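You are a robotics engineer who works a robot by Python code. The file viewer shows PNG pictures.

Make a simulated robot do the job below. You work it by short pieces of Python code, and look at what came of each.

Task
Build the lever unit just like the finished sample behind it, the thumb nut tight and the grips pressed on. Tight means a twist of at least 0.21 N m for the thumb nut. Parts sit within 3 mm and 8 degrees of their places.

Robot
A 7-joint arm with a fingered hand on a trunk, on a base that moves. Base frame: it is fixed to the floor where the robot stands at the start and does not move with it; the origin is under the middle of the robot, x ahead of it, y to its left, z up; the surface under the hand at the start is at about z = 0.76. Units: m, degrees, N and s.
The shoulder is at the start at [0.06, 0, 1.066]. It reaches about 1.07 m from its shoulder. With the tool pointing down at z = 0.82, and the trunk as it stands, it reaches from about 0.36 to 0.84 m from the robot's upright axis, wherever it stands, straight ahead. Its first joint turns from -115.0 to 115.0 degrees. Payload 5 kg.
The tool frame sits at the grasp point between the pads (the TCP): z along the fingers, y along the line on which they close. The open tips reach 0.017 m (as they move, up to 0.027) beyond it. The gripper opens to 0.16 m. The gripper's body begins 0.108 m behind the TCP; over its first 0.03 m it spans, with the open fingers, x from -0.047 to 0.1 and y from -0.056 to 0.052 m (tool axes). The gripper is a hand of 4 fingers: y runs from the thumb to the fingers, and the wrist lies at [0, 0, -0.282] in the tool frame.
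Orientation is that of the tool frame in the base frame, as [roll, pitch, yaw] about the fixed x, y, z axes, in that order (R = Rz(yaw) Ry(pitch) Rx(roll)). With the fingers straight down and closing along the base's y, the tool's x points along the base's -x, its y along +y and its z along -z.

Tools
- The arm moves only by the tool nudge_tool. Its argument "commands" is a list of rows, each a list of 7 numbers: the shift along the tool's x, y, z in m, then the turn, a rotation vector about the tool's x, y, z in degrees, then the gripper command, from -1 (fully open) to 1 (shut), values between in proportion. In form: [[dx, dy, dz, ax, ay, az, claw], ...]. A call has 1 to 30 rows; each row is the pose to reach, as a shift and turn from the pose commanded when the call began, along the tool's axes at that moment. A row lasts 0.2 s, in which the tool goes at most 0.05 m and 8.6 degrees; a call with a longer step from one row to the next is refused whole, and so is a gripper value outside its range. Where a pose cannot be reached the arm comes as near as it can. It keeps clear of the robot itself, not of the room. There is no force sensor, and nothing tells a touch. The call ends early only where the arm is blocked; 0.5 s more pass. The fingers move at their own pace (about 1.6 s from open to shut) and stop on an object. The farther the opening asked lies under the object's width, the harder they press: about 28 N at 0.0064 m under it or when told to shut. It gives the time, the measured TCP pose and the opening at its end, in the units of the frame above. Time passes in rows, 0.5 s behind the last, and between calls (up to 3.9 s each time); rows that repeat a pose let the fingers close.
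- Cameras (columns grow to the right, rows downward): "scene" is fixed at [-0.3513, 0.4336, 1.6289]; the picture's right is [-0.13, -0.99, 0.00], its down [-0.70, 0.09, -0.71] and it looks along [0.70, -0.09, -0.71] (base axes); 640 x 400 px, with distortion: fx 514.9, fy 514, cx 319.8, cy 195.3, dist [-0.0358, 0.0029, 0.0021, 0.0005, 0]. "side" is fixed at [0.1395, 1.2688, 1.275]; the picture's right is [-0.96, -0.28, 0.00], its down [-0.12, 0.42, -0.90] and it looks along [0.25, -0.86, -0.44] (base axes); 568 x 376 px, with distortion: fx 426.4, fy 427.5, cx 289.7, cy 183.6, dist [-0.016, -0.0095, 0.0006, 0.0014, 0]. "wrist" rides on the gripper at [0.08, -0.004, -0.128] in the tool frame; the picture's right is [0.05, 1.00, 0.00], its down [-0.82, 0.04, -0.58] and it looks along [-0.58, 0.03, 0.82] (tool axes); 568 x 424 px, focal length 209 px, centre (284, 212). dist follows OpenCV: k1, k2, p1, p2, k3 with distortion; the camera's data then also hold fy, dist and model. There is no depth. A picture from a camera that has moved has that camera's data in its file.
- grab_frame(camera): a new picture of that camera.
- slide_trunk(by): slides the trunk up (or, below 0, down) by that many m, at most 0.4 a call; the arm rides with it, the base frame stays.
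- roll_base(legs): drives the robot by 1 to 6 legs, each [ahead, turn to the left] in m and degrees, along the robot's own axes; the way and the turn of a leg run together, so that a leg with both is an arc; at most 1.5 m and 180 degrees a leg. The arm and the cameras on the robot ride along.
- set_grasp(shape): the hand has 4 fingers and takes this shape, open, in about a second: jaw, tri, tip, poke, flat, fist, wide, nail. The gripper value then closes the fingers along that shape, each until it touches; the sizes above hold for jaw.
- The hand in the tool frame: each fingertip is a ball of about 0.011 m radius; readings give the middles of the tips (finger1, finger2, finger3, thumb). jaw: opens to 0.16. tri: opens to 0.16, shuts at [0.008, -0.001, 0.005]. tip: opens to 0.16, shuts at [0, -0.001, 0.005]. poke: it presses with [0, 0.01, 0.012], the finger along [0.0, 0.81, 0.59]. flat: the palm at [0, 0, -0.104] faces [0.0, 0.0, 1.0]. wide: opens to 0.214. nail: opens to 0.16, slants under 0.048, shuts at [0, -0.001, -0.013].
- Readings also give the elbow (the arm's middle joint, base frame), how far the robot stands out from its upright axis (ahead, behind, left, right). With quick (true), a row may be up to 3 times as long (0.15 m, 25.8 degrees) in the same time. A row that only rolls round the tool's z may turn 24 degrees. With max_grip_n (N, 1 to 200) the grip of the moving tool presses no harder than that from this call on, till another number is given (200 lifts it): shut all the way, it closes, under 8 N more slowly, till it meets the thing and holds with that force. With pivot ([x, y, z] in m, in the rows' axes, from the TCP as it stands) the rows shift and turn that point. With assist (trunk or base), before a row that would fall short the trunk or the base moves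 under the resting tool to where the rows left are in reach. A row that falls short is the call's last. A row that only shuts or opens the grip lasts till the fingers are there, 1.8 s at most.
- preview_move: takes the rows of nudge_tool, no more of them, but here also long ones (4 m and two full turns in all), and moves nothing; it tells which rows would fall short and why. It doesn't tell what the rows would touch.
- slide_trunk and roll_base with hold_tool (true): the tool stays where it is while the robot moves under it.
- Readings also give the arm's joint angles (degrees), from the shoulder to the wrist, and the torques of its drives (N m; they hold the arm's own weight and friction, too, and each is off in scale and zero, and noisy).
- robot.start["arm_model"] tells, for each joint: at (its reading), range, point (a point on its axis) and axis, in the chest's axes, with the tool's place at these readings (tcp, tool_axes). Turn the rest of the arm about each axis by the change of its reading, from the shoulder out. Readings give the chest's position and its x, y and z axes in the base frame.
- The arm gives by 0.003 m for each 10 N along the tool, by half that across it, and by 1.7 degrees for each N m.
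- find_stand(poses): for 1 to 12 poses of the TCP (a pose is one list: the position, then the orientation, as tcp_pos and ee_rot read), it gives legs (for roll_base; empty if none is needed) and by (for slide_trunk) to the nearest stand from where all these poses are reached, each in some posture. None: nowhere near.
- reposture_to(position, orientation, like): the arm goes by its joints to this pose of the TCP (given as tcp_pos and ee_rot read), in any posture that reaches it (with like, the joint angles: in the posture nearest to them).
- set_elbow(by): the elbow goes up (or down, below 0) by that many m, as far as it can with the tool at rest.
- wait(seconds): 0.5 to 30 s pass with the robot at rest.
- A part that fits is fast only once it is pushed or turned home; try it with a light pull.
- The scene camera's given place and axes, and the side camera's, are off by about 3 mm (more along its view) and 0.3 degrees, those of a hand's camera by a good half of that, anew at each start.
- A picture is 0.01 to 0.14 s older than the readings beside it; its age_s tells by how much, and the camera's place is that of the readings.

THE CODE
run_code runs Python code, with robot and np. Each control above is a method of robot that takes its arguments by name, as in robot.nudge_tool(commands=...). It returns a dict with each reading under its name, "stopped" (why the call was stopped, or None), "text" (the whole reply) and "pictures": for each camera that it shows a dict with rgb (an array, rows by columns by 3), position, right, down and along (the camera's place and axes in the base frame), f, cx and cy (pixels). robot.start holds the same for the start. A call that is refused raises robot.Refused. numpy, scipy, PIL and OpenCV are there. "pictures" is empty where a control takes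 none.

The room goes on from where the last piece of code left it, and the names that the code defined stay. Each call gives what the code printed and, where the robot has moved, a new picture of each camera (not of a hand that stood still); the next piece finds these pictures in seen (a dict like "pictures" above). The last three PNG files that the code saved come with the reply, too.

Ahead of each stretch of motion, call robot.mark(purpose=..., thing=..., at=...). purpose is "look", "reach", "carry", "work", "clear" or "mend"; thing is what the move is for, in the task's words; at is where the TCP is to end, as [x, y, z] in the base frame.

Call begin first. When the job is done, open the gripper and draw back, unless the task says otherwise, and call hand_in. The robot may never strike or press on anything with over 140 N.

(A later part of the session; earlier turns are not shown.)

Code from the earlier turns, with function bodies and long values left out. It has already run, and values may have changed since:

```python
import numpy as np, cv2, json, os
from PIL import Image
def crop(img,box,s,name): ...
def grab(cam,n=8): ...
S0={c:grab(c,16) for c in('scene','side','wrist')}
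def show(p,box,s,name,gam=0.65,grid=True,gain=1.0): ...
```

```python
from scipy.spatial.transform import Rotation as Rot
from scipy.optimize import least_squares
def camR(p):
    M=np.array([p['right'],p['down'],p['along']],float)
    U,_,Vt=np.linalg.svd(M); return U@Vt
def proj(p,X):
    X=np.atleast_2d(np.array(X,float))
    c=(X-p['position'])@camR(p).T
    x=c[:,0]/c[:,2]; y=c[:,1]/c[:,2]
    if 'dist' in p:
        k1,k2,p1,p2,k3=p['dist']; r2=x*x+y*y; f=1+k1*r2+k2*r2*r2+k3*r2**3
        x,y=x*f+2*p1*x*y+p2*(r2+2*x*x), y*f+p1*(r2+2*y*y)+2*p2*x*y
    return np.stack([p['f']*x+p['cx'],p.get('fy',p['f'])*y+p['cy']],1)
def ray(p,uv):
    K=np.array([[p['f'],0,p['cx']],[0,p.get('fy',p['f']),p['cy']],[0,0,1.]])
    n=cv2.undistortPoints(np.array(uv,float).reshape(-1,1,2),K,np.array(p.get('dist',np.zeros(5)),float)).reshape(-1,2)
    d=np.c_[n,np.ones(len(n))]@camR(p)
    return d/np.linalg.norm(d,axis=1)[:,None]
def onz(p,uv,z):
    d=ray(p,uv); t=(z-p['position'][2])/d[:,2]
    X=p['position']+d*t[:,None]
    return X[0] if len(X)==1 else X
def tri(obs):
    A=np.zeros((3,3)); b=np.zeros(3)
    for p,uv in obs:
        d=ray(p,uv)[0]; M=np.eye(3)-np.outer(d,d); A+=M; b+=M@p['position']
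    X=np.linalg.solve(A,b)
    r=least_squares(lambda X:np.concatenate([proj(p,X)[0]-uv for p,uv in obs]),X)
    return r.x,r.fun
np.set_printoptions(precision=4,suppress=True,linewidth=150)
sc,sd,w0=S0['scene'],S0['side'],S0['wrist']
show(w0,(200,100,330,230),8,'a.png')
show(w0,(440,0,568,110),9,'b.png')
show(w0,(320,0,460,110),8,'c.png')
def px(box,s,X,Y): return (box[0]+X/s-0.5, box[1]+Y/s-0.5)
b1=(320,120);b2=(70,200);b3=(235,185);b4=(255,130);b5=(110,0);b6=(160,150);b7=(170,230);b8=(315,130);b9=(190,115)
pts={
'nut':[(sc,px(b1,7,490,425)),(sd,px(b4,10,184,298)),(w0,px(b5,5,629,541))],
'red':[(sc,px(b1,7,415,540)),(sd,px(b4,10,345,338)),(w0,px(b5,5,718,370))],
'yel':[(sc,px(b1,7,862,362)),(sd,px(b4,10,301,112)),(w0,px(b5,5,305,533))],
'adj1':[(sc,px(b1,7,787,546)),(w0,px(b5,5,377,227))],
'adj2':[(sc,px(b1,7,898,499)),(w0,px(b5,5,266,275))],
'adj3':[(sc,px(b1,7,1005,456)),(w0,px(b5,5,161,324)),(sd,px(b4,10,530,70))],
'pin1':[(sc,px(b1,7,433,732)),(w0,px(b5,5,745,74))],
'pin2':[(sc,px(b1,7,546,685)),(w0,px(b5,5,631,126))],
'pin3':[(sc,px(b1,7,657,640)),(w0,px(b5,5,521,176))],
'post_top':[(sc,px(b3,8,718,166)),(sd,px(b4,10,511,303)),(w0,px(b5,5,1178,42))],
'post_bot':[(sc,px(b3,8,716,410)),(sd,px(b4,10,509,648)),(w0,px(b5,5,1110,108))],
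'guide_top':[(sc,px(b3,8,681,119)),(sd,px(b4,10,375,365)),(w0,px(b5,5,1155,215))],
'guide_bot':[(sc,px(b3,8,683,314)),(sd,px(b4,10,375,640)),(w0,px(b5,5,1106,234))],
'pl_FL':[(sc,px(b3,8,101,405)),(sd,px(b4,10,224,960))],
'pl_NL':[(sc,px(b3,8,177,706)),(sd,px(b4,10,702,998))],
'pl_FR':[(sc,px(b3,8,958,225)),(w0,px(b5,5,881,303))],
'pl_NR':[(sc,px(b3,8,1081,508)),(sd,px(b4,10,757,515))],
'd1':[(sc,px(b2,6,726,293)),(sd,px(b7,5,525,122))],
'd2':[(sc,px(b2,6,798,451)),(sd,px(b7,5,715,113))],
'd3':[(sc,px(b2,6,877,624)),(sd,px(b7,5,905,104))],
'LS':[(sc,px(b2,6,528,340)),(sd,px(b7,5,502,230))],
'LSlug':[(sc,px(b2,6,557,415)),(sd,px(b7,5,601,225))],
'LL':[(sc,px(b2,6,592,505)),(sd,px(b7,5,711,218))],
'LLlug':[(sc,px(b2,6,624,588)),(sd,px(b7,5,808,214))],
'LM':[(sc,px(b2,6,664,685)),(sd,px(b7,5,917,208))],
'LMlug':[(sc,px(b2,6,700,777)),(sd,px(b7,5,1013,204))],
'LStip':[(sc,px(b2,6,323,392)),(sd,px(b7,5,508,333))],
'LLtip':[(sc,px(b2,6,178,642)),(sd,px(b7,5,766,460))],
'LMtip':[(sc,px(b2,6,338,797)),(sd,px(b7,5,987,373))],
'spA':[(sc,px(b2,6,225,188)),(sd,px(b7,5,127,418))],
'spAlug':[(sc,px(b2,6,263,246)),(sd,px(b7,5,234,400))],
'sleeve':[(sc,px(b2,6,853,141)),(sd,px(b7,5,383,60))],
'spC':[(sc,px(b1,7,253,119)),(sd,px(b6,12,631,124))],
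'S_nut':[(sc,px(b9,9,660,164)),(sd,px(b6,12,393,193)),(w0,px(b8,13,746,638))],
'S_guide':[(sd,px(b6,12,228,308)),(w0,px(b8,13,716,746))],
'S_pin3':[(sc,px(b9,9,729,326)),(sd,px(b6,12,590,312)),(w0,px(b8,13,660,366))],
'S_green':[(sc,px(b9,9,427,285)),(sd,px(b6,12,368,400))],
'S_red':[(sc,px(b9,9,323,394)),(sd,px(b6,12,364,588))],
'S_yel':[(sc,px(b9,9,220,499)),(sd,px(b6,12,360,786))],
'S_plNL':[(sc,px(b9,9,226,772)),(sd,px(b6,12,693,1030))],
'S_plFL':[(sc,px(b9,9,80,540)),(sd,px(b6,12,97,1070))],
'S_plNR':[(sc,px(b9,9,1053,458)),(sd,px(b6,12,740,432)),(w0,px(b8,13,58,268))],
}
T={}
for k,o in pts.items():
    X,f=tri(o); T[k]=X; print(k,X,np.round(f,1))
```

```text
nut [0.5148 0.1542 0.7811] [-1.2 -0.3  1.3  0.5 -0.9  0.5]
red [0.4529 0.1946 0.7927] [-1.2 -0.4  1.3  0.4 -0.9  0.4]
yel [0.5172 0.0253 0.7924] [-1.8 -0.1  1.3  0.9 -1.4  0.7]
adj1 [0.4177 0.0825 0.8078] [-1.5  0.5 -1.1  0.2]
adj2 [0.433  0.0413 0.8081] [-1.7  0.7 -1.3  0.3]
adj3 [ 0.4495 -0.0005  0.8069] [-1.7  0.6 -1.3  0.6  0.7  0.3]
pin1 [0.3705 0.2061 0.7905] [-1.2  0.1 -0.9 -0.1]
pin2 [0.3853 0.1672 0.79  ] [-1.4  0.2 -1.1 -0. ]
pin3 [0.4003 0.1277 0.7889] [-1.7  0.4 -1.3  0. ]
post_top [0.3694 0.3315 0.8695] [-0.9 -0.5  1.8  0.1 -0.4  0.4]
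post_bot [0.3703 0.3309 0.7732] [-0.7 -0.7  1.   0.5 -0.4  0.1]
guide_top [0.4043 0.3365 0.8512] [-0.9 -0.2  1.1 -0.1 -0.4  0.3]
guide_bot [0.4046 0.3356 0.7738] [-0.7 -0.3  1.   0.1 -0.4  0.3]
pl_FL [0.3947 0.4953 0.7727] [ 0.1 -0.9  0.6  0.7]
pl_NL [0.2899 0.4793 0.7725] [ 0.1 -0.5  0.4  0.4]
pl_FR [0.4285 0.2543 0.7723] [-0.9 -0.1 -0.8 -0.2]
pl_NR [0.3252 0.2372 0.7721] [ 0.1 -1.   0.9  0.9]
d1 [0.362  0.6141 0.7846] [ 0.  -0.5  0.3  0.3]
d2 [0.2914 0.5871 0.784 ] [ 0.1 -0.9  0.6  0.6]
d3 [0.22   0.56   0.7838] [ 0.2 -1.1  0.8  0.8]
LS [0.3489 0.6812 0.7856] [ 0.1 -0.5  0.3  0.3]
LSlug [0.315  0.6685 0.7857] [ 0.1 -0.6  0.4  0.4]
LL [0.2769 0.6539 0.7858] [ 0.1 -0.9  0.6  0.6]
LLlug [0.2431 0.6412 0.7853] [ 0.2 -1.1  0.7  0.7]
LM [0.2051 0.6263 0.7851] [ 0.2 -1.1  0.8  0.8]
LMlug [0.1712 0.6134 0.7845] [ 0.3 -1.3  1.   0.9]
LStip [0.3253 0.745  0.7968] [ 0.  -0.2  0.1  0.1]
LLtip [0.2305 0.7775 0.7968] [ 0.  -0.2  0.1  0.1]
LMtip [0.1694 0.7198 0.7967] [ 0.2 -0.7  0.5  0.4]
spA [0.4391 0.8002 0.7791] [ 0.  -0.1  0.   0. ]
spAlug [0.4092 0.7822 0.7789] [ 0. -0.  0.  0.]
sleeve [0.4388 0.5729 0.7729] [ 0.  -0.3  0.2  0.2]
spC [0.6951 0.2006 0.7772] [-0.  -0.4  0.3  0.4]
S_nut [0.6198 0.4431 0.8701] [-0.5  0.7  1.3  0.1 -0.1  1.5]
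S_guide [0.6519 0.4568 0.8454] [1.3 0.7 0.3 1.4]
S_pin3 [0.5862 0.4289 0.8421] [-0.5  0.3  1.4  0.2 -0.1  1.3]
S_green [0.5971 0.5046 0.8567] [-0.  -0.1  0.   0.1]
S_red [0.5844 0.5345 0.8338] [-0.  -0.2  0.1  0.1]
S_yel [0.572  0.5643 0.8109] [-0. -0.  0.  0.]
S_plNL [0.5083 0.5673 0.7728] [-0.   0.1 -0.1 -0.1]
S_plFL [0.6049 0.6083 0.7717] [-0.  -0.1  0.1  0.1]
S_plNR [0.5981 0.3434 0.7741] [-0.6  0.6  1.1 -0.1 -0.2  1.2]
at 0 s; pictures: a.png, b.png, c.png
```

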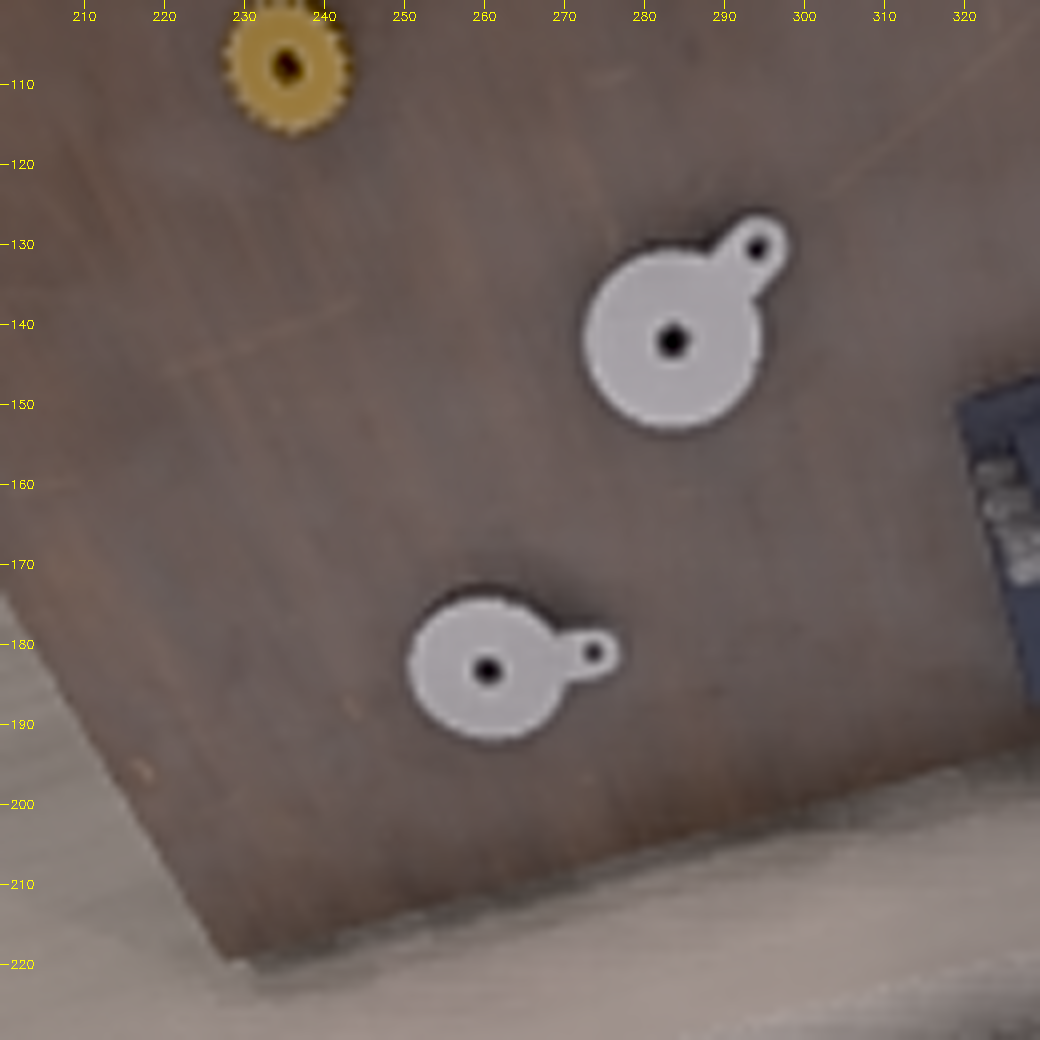

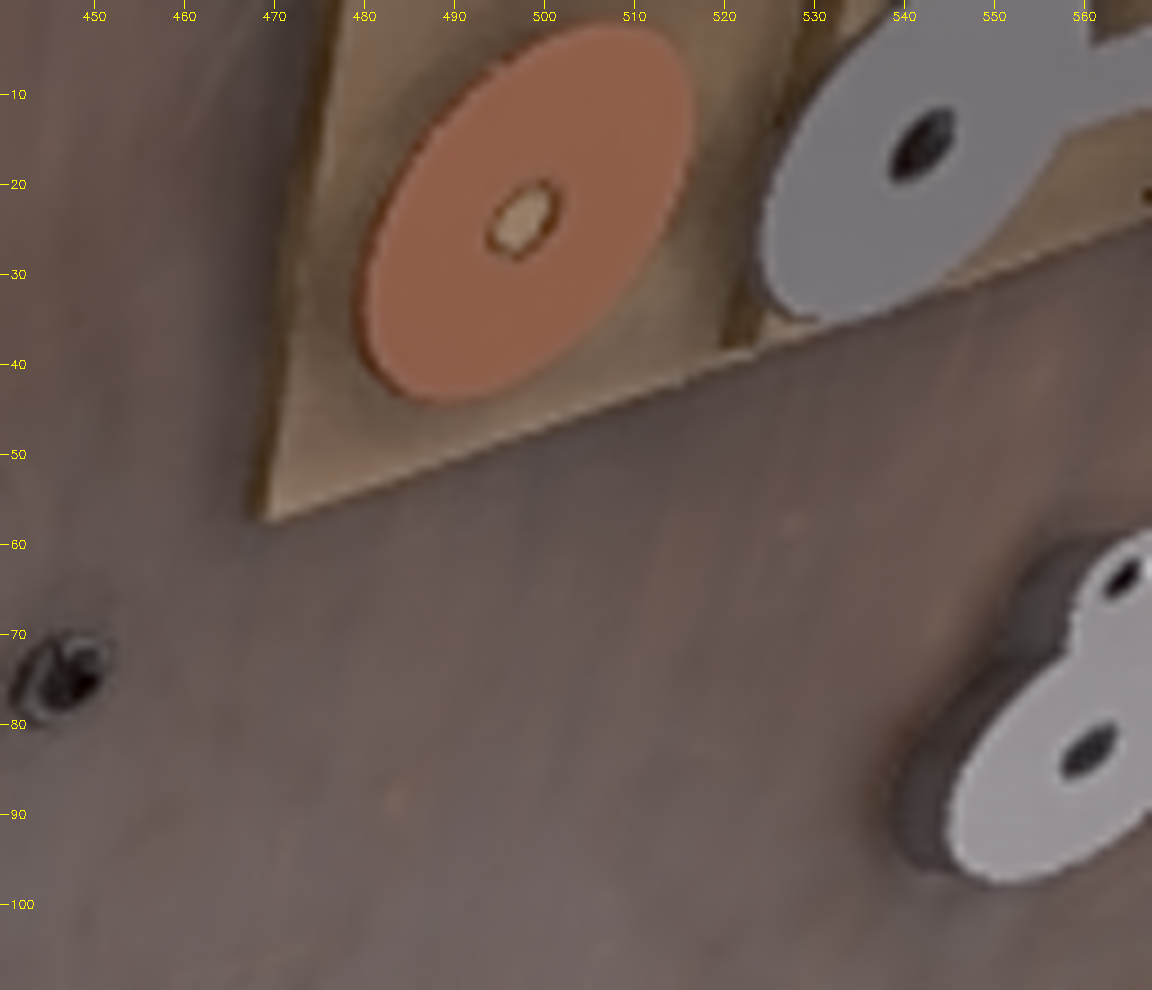

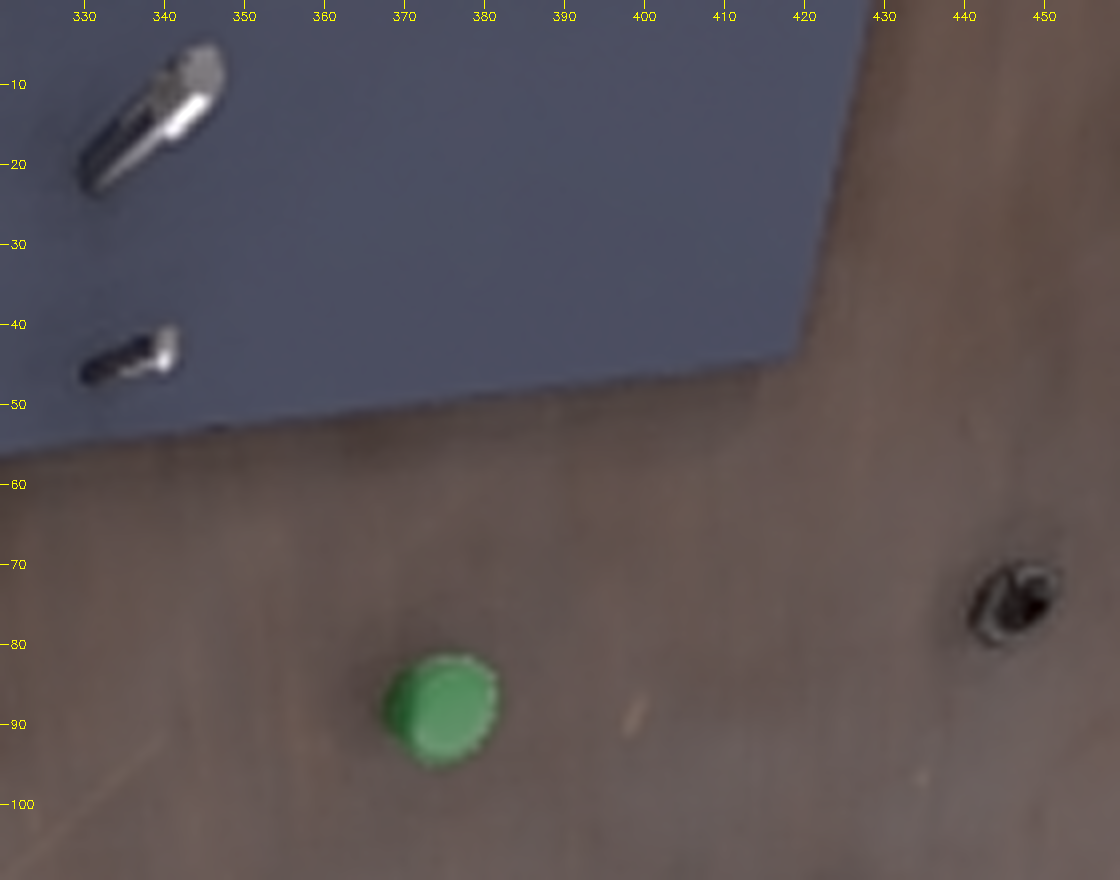

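```python
import time
b10=(200,100);b11=(440,0);b12=(320,0)
pts['spB']=[(sc,px(b1,7,154,324)),(w0,px(b10,8,673,341))]
pts['spBlug']=[(sc,px(b1,7,105,381)),(w0,px(b10,8,757,248))]
pts['spC'].append((w0,px(b10,8,488,670)))
pts['spClug']=[(sc,px(b1,7,167,139)),(w0,px(b10,8,594,652))]
pts['d1'].append((w0,px(b11,9,524,219)))
pts['LS'].append((w0,px(b11,9,923,146)))
pts['spA'].append((w0,px(b11,9,1089,751)))
pts['spAlug'].append((w0,px(b11,9,1123,578)))
pts['sleeve'].append((w0,px(b11,9,72,670)))
pts['green']=[(sc,px(b3,8,314,141)),(w0,px(b12,8,454,709)),(sd,px(b4,10,17,717))]
pts['pl_FL'].append((w0,px(b12,8,800,353)))
def adj(p,d):
    q=dict(p); R=camR(p); R2=R@Rot.from_rotvec(d[3:]).as_matrix().T
    q['position']=p['position']+d[:3]; q['right'],q['down'],q['along']=R2; return q
keys=list(pts); X0=np.array([tri(pts[k])[0] for k in keys])
def res(x):
    cams={id(sc):adj(sc,x[0:6]),id(sd):adj(sd,x[6:12]),id(w0):adj(w0,x[12:18])}
    X=x[18:].reshape(-1,3); r=[]
    for k,Xi in zip(keys,X):
        for p,uv in pts[k]: r+=list((proj(cams[id(p)],Xi)[0]-uv)/0.3)
    r+=list(x[0:3]/0.003)+list(x[3:6]/0.005)+list(x[6:9]/0.003)+list(x[9:12]/0.005)+list(x[12:15]/0.0017)+list(x[15:18]/0.003)
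    return np.array(r)
o=least_squares(res,np.r_[np.zeros(18),X0.ravel()],loss='soft_l1',x_scale=0.001)
print(o.x[:18].reshape(3,6), np.sqrt(np.mean(o.fun**2)))
for k,X in zip(keys,o.x[18:].reshape(-1,3)): T[k]=X; print(k,X)
def Rdown(psi): return Rot.from_euler('xyz',[180,0,180+psi],degrees=True).as_matrix()
def pose(p,R): return list(map(float,p))+list(map(float,Rot.from_matrix(R).as_euler('xyz',degrees=True)))
ps=[pose([0.439,0.80,0.78],Rdown(30)),pose([0.695,0.2,0.78],Rdown(0)),pose([0.37,0.33,0.79],Rdown(8)),pose([0.37,0.33,0.90],Rdown(8)),pose([0.45,0,0.81],Rdown(8)),pose([0.22,0.56,0.79],Rdown(60))]
print(robot.find_stand(poses=ps)['text'])
show(S0['side'],(210,0,290,65),12,'a.png'); show(S0['scene'],(290,0,420,80),8,'b.png'); show(S0['side'],(340,0,568,376),3,'c.png')
```

```text
[[ 0.004   0.0022 -0.0038 -0.0017  0.0043  0.0018]
 [-0.0036  0.0021 -0.0003  0.0051 -0.0005 -0.0021]
 [-0.     -0.0015  0.001   0.0007  0.0001  0.0001]] 0.580567049419998
nut [0.5149 0.1535 0.7741]
red [0.4525 0.1941 0.7858]
yel [0.517  0.0239 0.7864]
adj1 [0.4171 0.0818 0.8044]
adj2 [0.4324 0.0407 0.8053]
adj3 [ 0.4485 -0.0014  0.8032]
pin1 [0.3696 0.2059 0.7857]
pin2 [0.3847 0.1667 0.7855]
pin3 [0.3997 0.1272 0.7848]
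post_top [0.3678 0.3322 0.8636]
post_bot [0.3689 0.3316 0.7668]
guide_top [0.4032 0.3372 0.845 ]
guide_bot [0.4035 0.3364 0.7672]
pl_FL [0.3913 0.4977 0.7689]
pl_NL [0.2867 0.4813 0.7681]
pl_FR [0.4285 0.2545 0.7658]
pl_NR [0.3219 0.2402 0.7681]
d1 [0.3591 0.6156 0.7796]
d2 [0.2882 0.5886 0.7794]
d3 [0.2169 0.5616 0.7793]
LS [0.3457 0.6827 0.7809]
LSlug [0.3119 0.6698 0.7808]
LL [0.2738 0.6552 0.781 ]
LLlug [0.24   0.6426 0.7806]
LM [0.202  0.6278 0.7805]
LMlug [0.1681 0.615  0.78  ]
LStip [0.3223 0.7461 0.7916]
LLtip [0.2273 0.7785 0.7913]
LMtip [0.1662 0.7211 0.7917]
spA [0.4367 0.8012 0.7735]
spAlug [0.4066 0.7832 0.7733]
sleeve [0.4351 0.5743 0.7679]
spC [0.6904 0.2041 0.7727]
S_nut [0.6194 0.4442 0.8649]
S_guide [0.6516 0.4569 0.841 ]
S_pin3 [0.5858 0.43   0.8365]
S_green [0.5929 0.5068 0.8523]
S_red [0.5804 0.5365 0.8293]
S_yel [0.5683 0.5662 0.8062]
S_plNL [0.5048 0.5691 0.7679]
S_plFL [0.6015 0.61   0.7668]
S_plNR [0.5979 0.3441 0.7674]
spB [0.5821 0.2589 0.7718]
spBlug [0.555  0.2807 0.772 ]
spClug [0.6824 0.2382 0.7727]
green [0.4639 0.4336 0.7867]
legs: [[0.0, -90.0], [-0.225, 0.0], [0.0, 90.0]]
by: 0.0
at 0 s; pictures: scene, wrist, side, a.png, b.png, c.png
```

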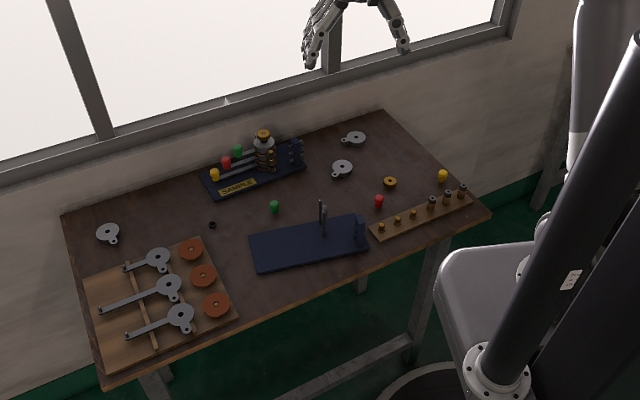

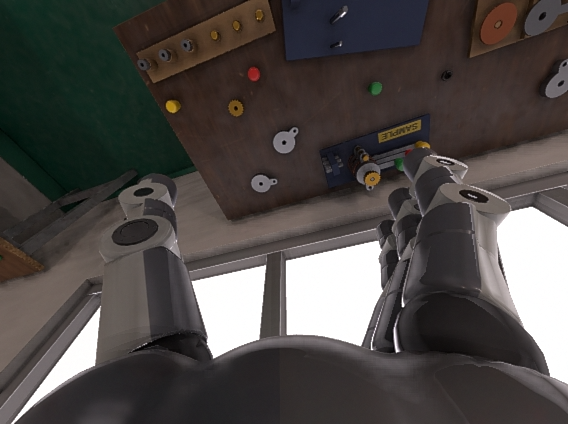

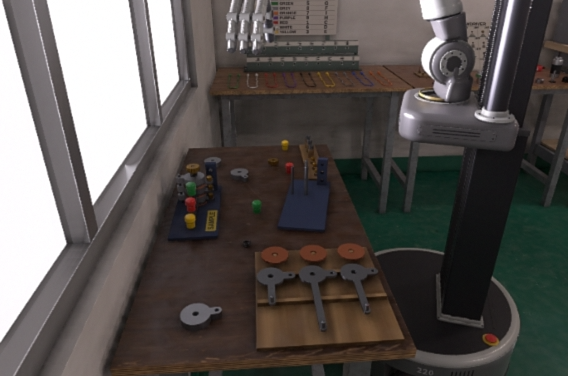

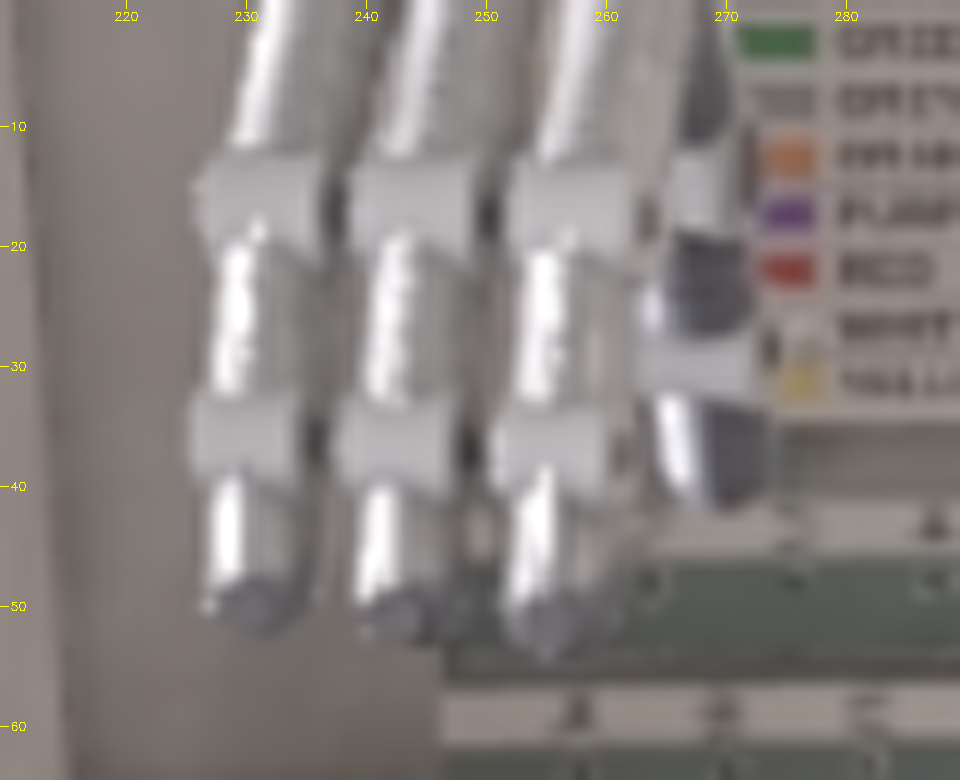

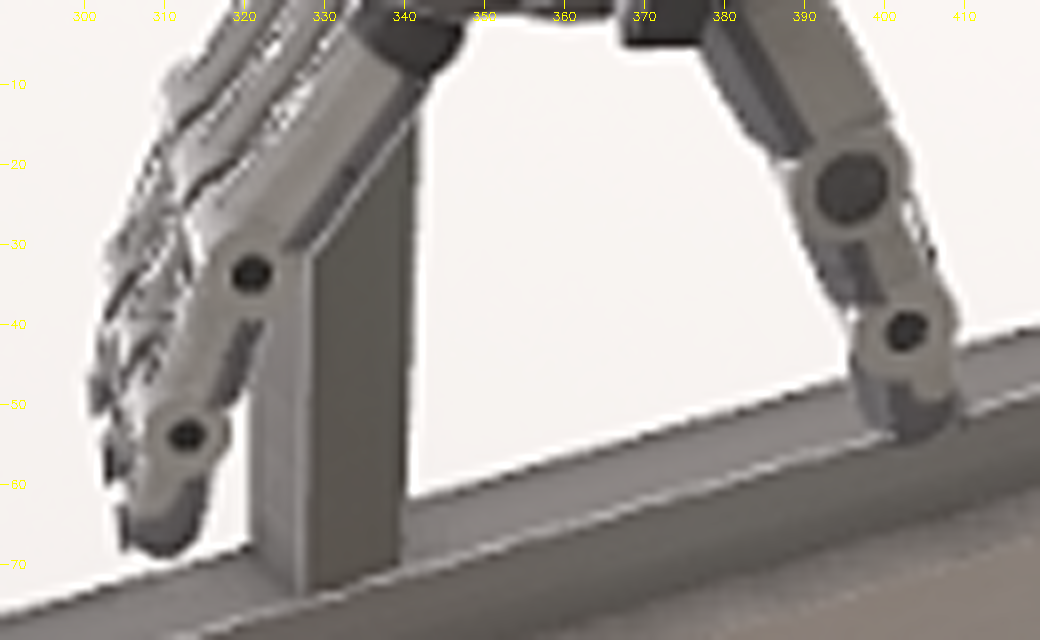

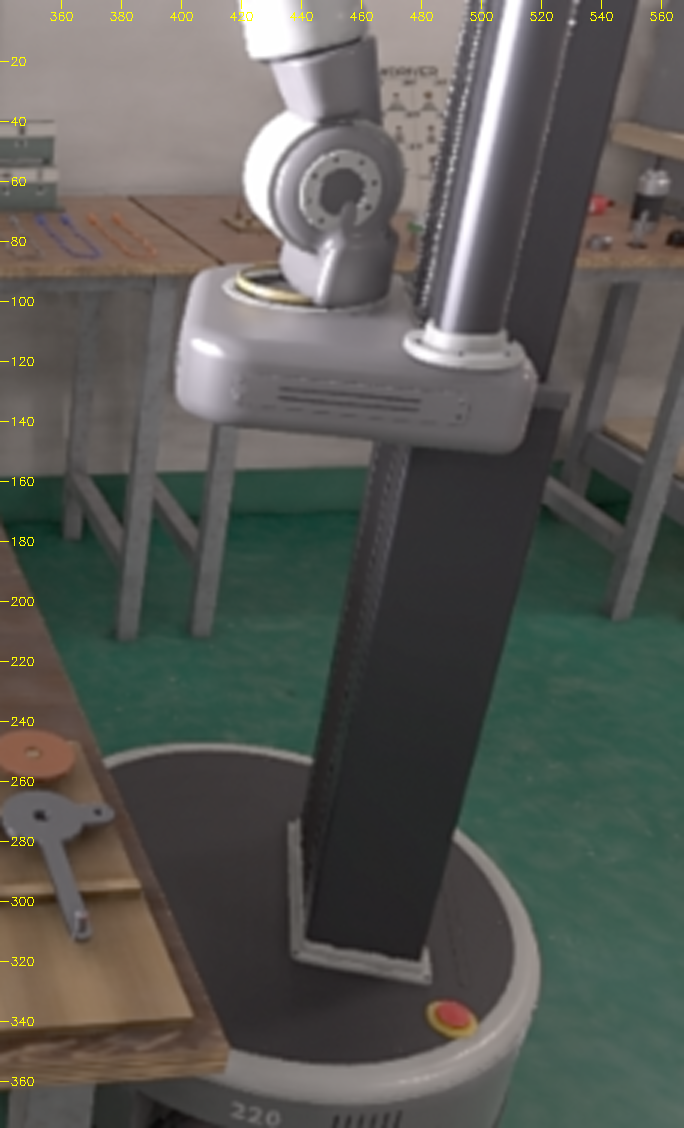

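```python
from scipy.spatial.transform import Slerp
class St: pass
G=St(); G.p=np.array([0.516,0.2565,1.130]); G.R=Rdown(0); G.g=-1.0; G.log=[]; G.r=robot.start
def meas(r=None):
    r=r or G.r
    return np.array(r['tcp_pos']),Rot.from_euler('xyz',r['ee_rot'],degrees=True).as_matrix()
def gw(w): return float(np.clip(1-w/0.08,-1,1))
def psi_of(R): return np.degrees(np.arctan2(-R[0,1],R[1,1]))
def rep(r):
    G.r=r; G.log.append({k:v for k,v in r.items() if k not in('pictures','text')}|{'cp':G.p.copy(),'cR':G.R.copy(),'cg':G.g})
    p,R=meas(r)
    print('t',r['t'],'stopped',r['stopped'],'tcp',p,'err mm',np.round((p-G.p)*1e3,2),'rot err',np.round(Rot.from_matrix(R@G.R.T).as_rotvec(degrees=True),2),'psi %.1f'%psi_of(R),'w',r['width'])
    print('  tips',r['fingertips']); print('  q',r['joint angles'],'tau',r['joint torques'])
def rows_of(poses,gs):
    rows=[]
    for (p,R),g in zip(poses,gs):
        rows.append(list(map(float,G.R.T@(p-G.p)))+list(map(float,Rot.from_matrix(G.R.T@R).as_rotvec(degrees=True)))+[float(g)])
    return rows
def send(poses,gs=None,quiet=False,**kw):
    if gs is None: gs=[G.g]*len(poses)
    if np.isscalar(gs): gs=[gs]*len(poses)
    for i in range(0,len(poses),30):
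        ps,g=poses[i:i+30],gs[i:i+30]
        r=robot.nudge_tool(commands=rows_of(ps,g),**kw)
        G.p,G.R,G.g=np.array(ps[-1][0],float),ps[-1][1],g[-1]
        if r['stopped']:
            print('STOPPED:',r['text']); rep(r); return r
    if quiet: G.r=r
    else: rep(r)
    return r
def path(wps,v=0.04,w=8.0,blend=0.03,acc=0.014,vend=0.004,start=None):
    """wps: list of (p,R[,vmax]); corners are rounded; returns poses, one per row"""
    p0,R0=start if start else (G.p,G.R)
    P=[np.array(p0,float)];Rs=[Rot.from_matrix(R0)];V=[v]
    for wp in wps:
        p1=np.array(wp[0],float);R1=Rot.from_matrix(wp[1]);vv=wp[2] if len(wp)>2 else v
        pa,Ra=P[-1],Rs[-1]; rv=(Ra.inv()*R1).as_rotvec()
        L=max(np.linalg.norm(p1-pa),np.degrees(np.linalg.norm(rv))/w*v); n=max(1,int(np.ceil(L/0.0005)))
        for t in np.arange(1,n+1)/n: P.append(pa+(p1-pa)*t);Rs.append(Ra*Rot.from_rotvec(rv*t));V.append(vv)
    P=np.array(P);Q=np.array([r.as_quat() for r in Rs]);V=np.array(V)
    for i in range(1,len(Q)):
        if Q[i]@Q[i-1]<0:Q[i]*=-1
    N=len(P);k=int(blend/0.0005)
    if k>0 and len(wps)>1:
        P2=P.copy();Q2=Q.copy()
        for i in range(N):
            h=min(k,i//2,(N-1-i)//2); P2[i]=P[i-h:i+h+1].mean(0);Q2[i]=Q[i-h:i+h+1].mean(0)
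        P,Q=P2,Q2
    Rr=Rot.from_quat(Q)
    dp=np.linalg.norm(np.diff(P,axis=0),axis=1); da=np.degrees((Rr[:-1].inv()*Rr[1:]).magnitude())
    ds=np.maximum(np.maximum(dp,da/w*v),1e-7); vel=V.copy(); vel[0]=min(vel[0],0.006); vel[-1]=min(vel[-1],vend)
    for i in range(1,N): vel[i]=min(vel[i],np.sqrt(vel[i-1]**2+2*acc*ds[i-1]))
    for i in range(N-2,-1,-1): vel[i]=min(vel[i],np.sqrt(vel[i+1]**2+2*acc*ds[i]))
    t=np.r_[0,np.cumsum(ds/((vel[1:]+vel[:-1])/2))]; n=max(1,int(np.ceil(t[-1]-1e-6)))
    ts=np.arange(1,n+1)/n*t[-1]; ts[-1]=t[-1]
    sl=Slerp(t,Rr)
    return [(np.array([np.interp(x,t,P[:,j]) for j in range(3)]),sl(x).as_matrix()) for x in ts]
def preview(wps):
    r=robot.preview_move(commands=rows_of([(np.array(w[0],float),w[1]) for w in wps],[G.g]*len(wps))); print(r['text']); return r
def mark(purpose,thing,at): robot.mark(purpose=purpose,thing=thing,at=[float(a) for a in at])
mark('reach','first friction disc',[0.359,0.616,0.784])
r=robot.set_grasp(shape='tip'); rep(r)
a={c:grab(c,6) for c in('scene','side','wrist')}
show(a['side'],(200,0,300,75),10,'a.png'); show(a['scene'],(260,0,420,90),7,'b.png')
print(a['wrist']['position'],camR(a['wrist']))
```

```text
t 0.9 stopped None tcp [0.516  0.257  1.1304] err mm [0.  0.5 0.4] rot err [-0.  0.  0.] psi -0.0 w 0.1599
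  tips [[0.0296, 0.1233, -0.0136], [0.0002, 0.09, 0.0066], [-0.0298, 0.1234, -0.0137], [0.0002, -0.0934, 0.0042]]
  q [-12.5, 14.1, 20.7, 85.4, -34.7, 97.6, -86.4] tau [0.12, -18.93, 1.3, -8.47, 0.16, 0.12, -0.1]
[0.4353 0.2529 1.2587] [[-0.0522  0.9986  0.0001]
 [ 0.8156  0.0426  0.5771]
 [ 0.5763  0.0302 -0.8167]]
at 1 s; pictures: scene, wrist, side, a.png, b.png
```

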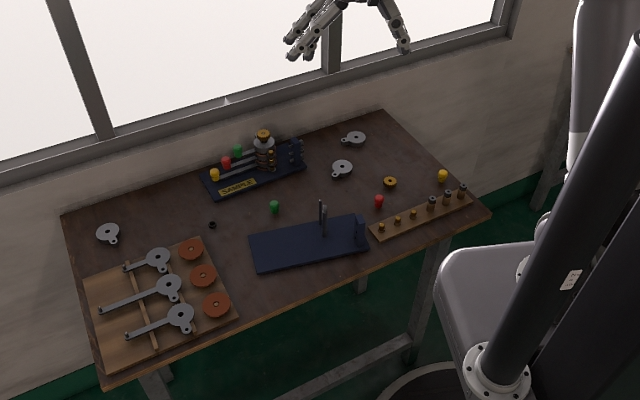

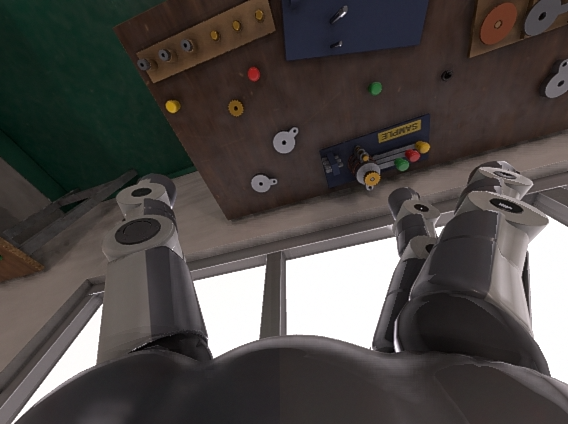

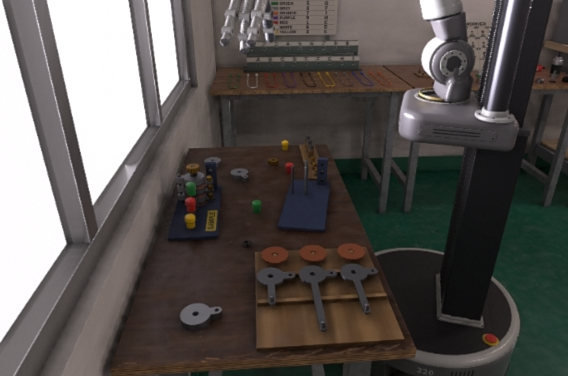

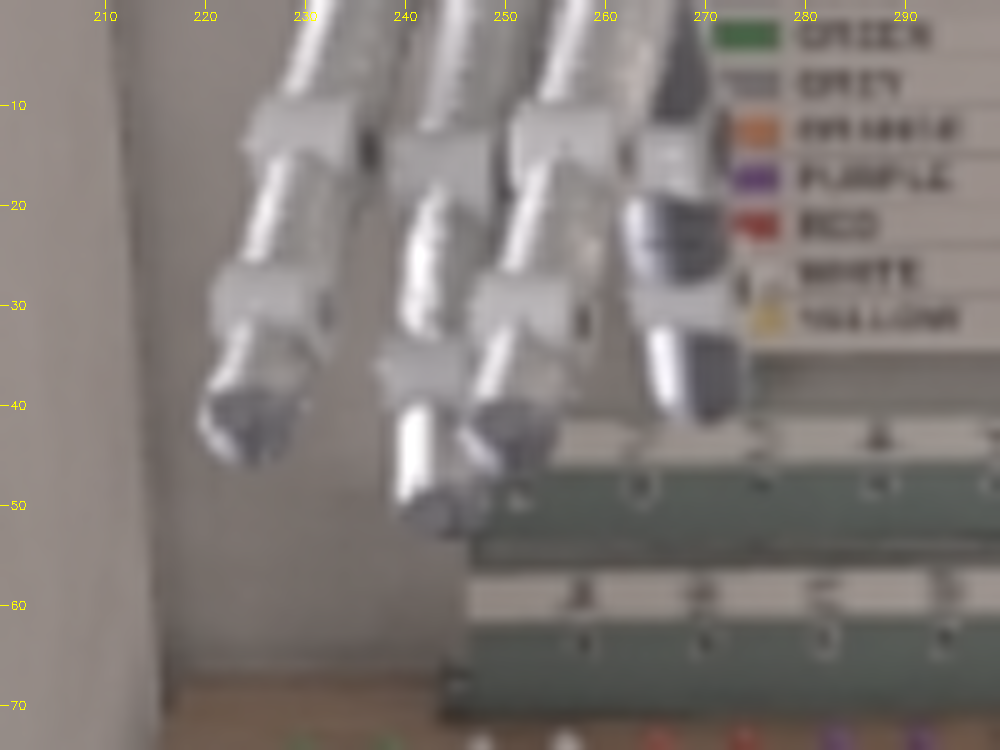

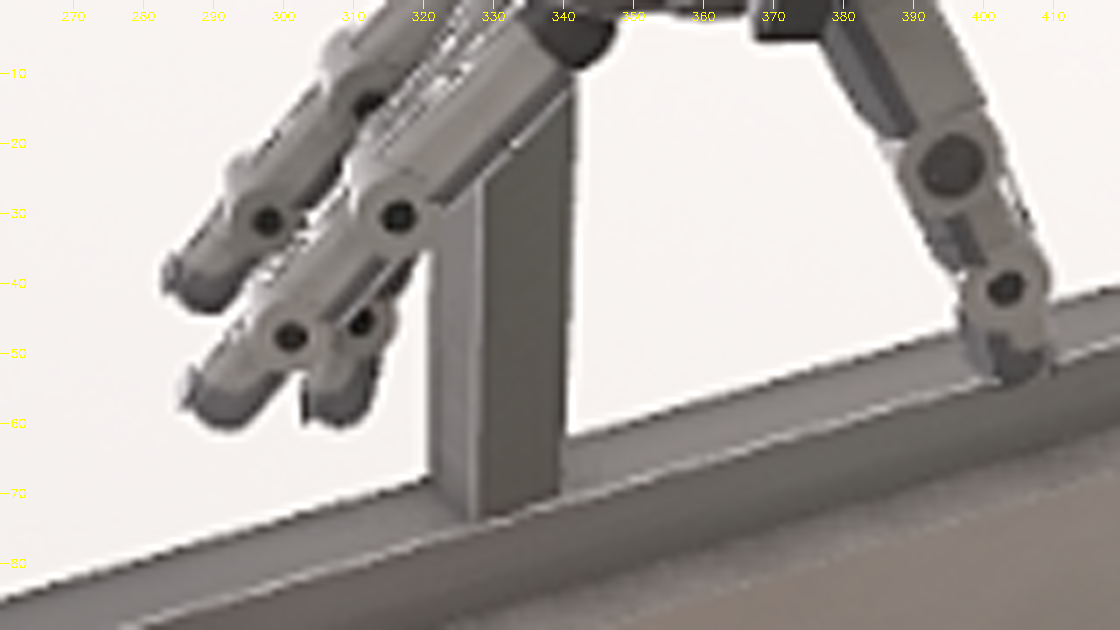

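```python
W=[]   # all wrist pictures
def wshot(name,n=8):
    p=grab('wrist',n); p['name']=name; p['tcp'],p['Rt']=meas(); p['cp']=G.p.copy(); p['cR']=G.R.copy(); p['tips']=np.array(G.r['fingertips']); W.append(p); return p
w0['name']='start'; w0['tcp'],w0['Rt']=meas(robot.start); w0['cp']=G.p.copy(); w0['cR']=G.R.copy(); W.append(w0)
ps=path([([0.45,0.41,0.97],Rdown(-15))],vend=0.01)
send(ps,list(np.linspace(-1,gw(0.10),len(ps))))
w1=wshot('pass1')
Rt=w1['Rt']; print(Rt.T@(w1['position']-w1['tcp']), camR(w1)@Rt)
Rt=w0['Rt']; print(Rt.T@(w0['position']-w0['tcp']), camR(w0)@Rt)
show(w1,(0,0,568,424),2,'a.png')
```

```text
t 3.0 stopped None tcp [0.4469 0.4098 0.9695] err mm [-3.1 -0.2 -0.5] rot err [-0.19  0.05  0.1 ] psi -14.9 w 0.0999
  tips [[0.031, 0.1203, -0.0098], [-0.0004, 0.0545, 0.0076], [-0.0305, 0.1199, -0.0092], [-0.0005, -0.0644, 0.0045]]
  q [-29.4, 26.3, 22.6, 93.1, -31.7, 74.2, -40.9] tau [0.7, -22.73, 2.84, -7.9, 0.18, -0.04, -0.16]
[ 0.0798 -0.003  -0.1295] [[ 0.0518  0.9987 -0.0016]
 [-0.8159  0.0414 -0.5767]
 [-0.5758  0.0312  0.817 ]]
[ 0.0808 -0.0041 -0.1283] [[ 0.0523  0.9986  0.0001]
 [-0.8155  0.0427 -0.5772]
 [-0.5764  0.0301  0.8166]]
at 3 s; pictures: scene, wrist, side, a.png
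```

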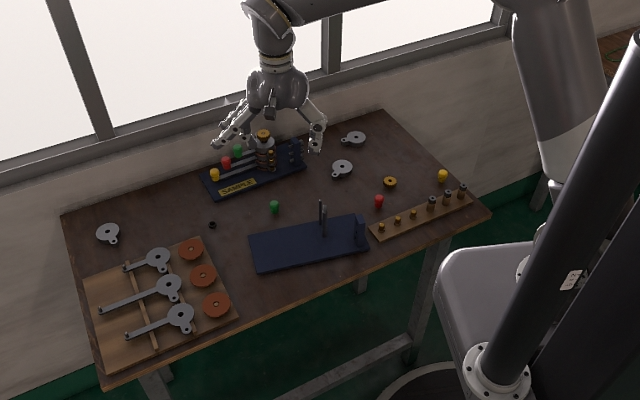

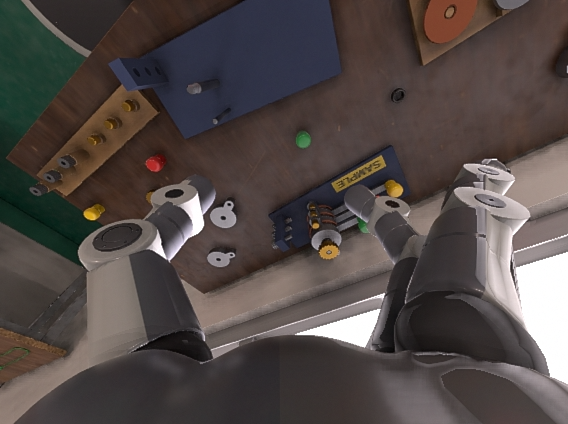

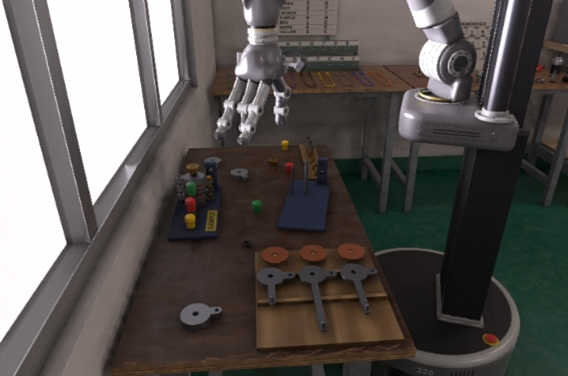

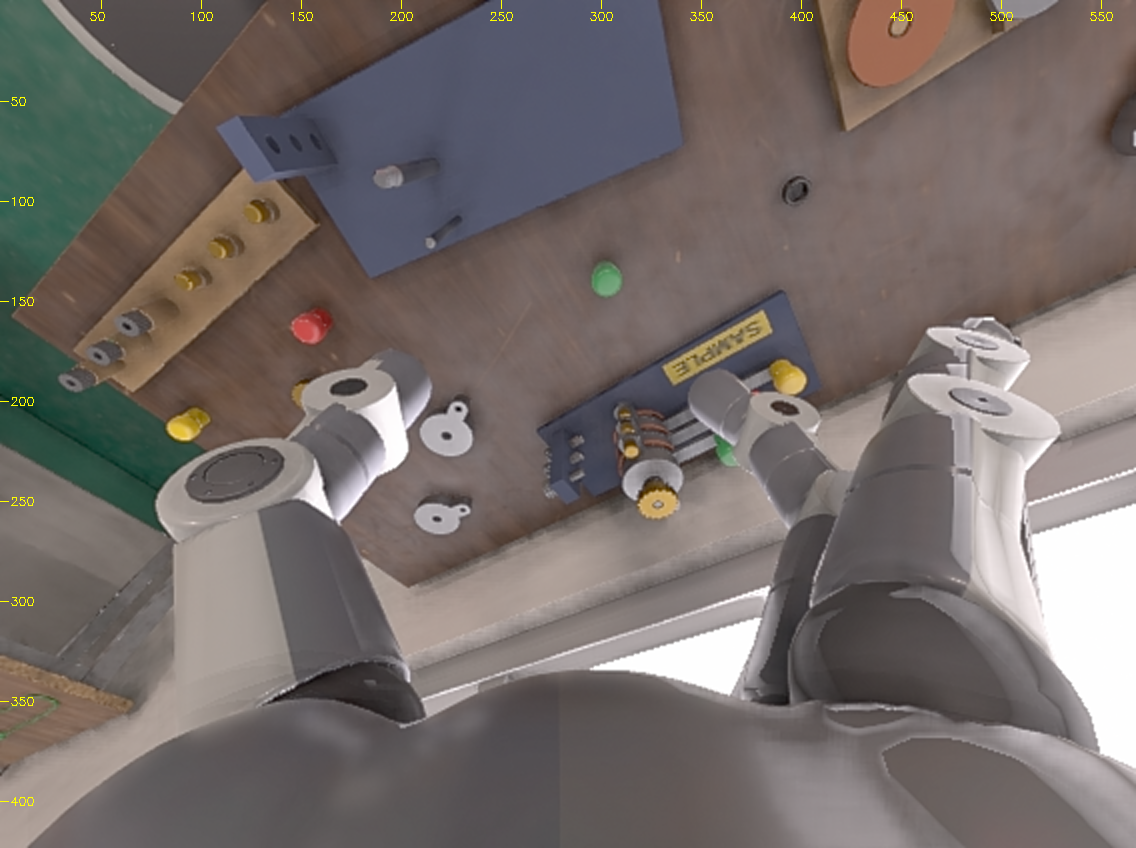

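```python
Mp=np.array([0.0803,-0.0037,-0.1285]); MR=camR(dict(right=[0.0522,0.9986,0],down=[-0.8156,0.0426,-0.5771],along=[-0.5763,0.0302,0.8167]))
def tool_of(p):
    R=camR(p).T@MR; return p['position']-R@Mp, R
for w in W:
    p,R=tool_of(w); print(p,(p-w['cp'])*1e3,Rot.from_matrix(R@w['cR'].T).as_rotvec(degrees=True))
pp=seen['wrist']; print(pp['position'],w1['position'],w1['age_s'])
show(w1,(100,45,240,145),9,'a.png',gam=0.55)
show(w1,(260,140,420,270),7,'b.png',gam=0.6)
show(w1,(20,90,170,230),7,'c.png',gam=0.6)
```

```text
[0.5155 0.2566 1.1302] [-0.482   0.0899  0.211 ] [-0.0066 -0.0081  0.0034]
[0.4475 0.4106 0.9704] [-2.4916  0.5779  0.4461] [-0.0974  0.0608  0.0772]
[0.3691 0.4279 1.099 ] [0.3691 0.4279 1.099 ] 0.026
at 3 s; pictures: a.png, b.png, c.png
```

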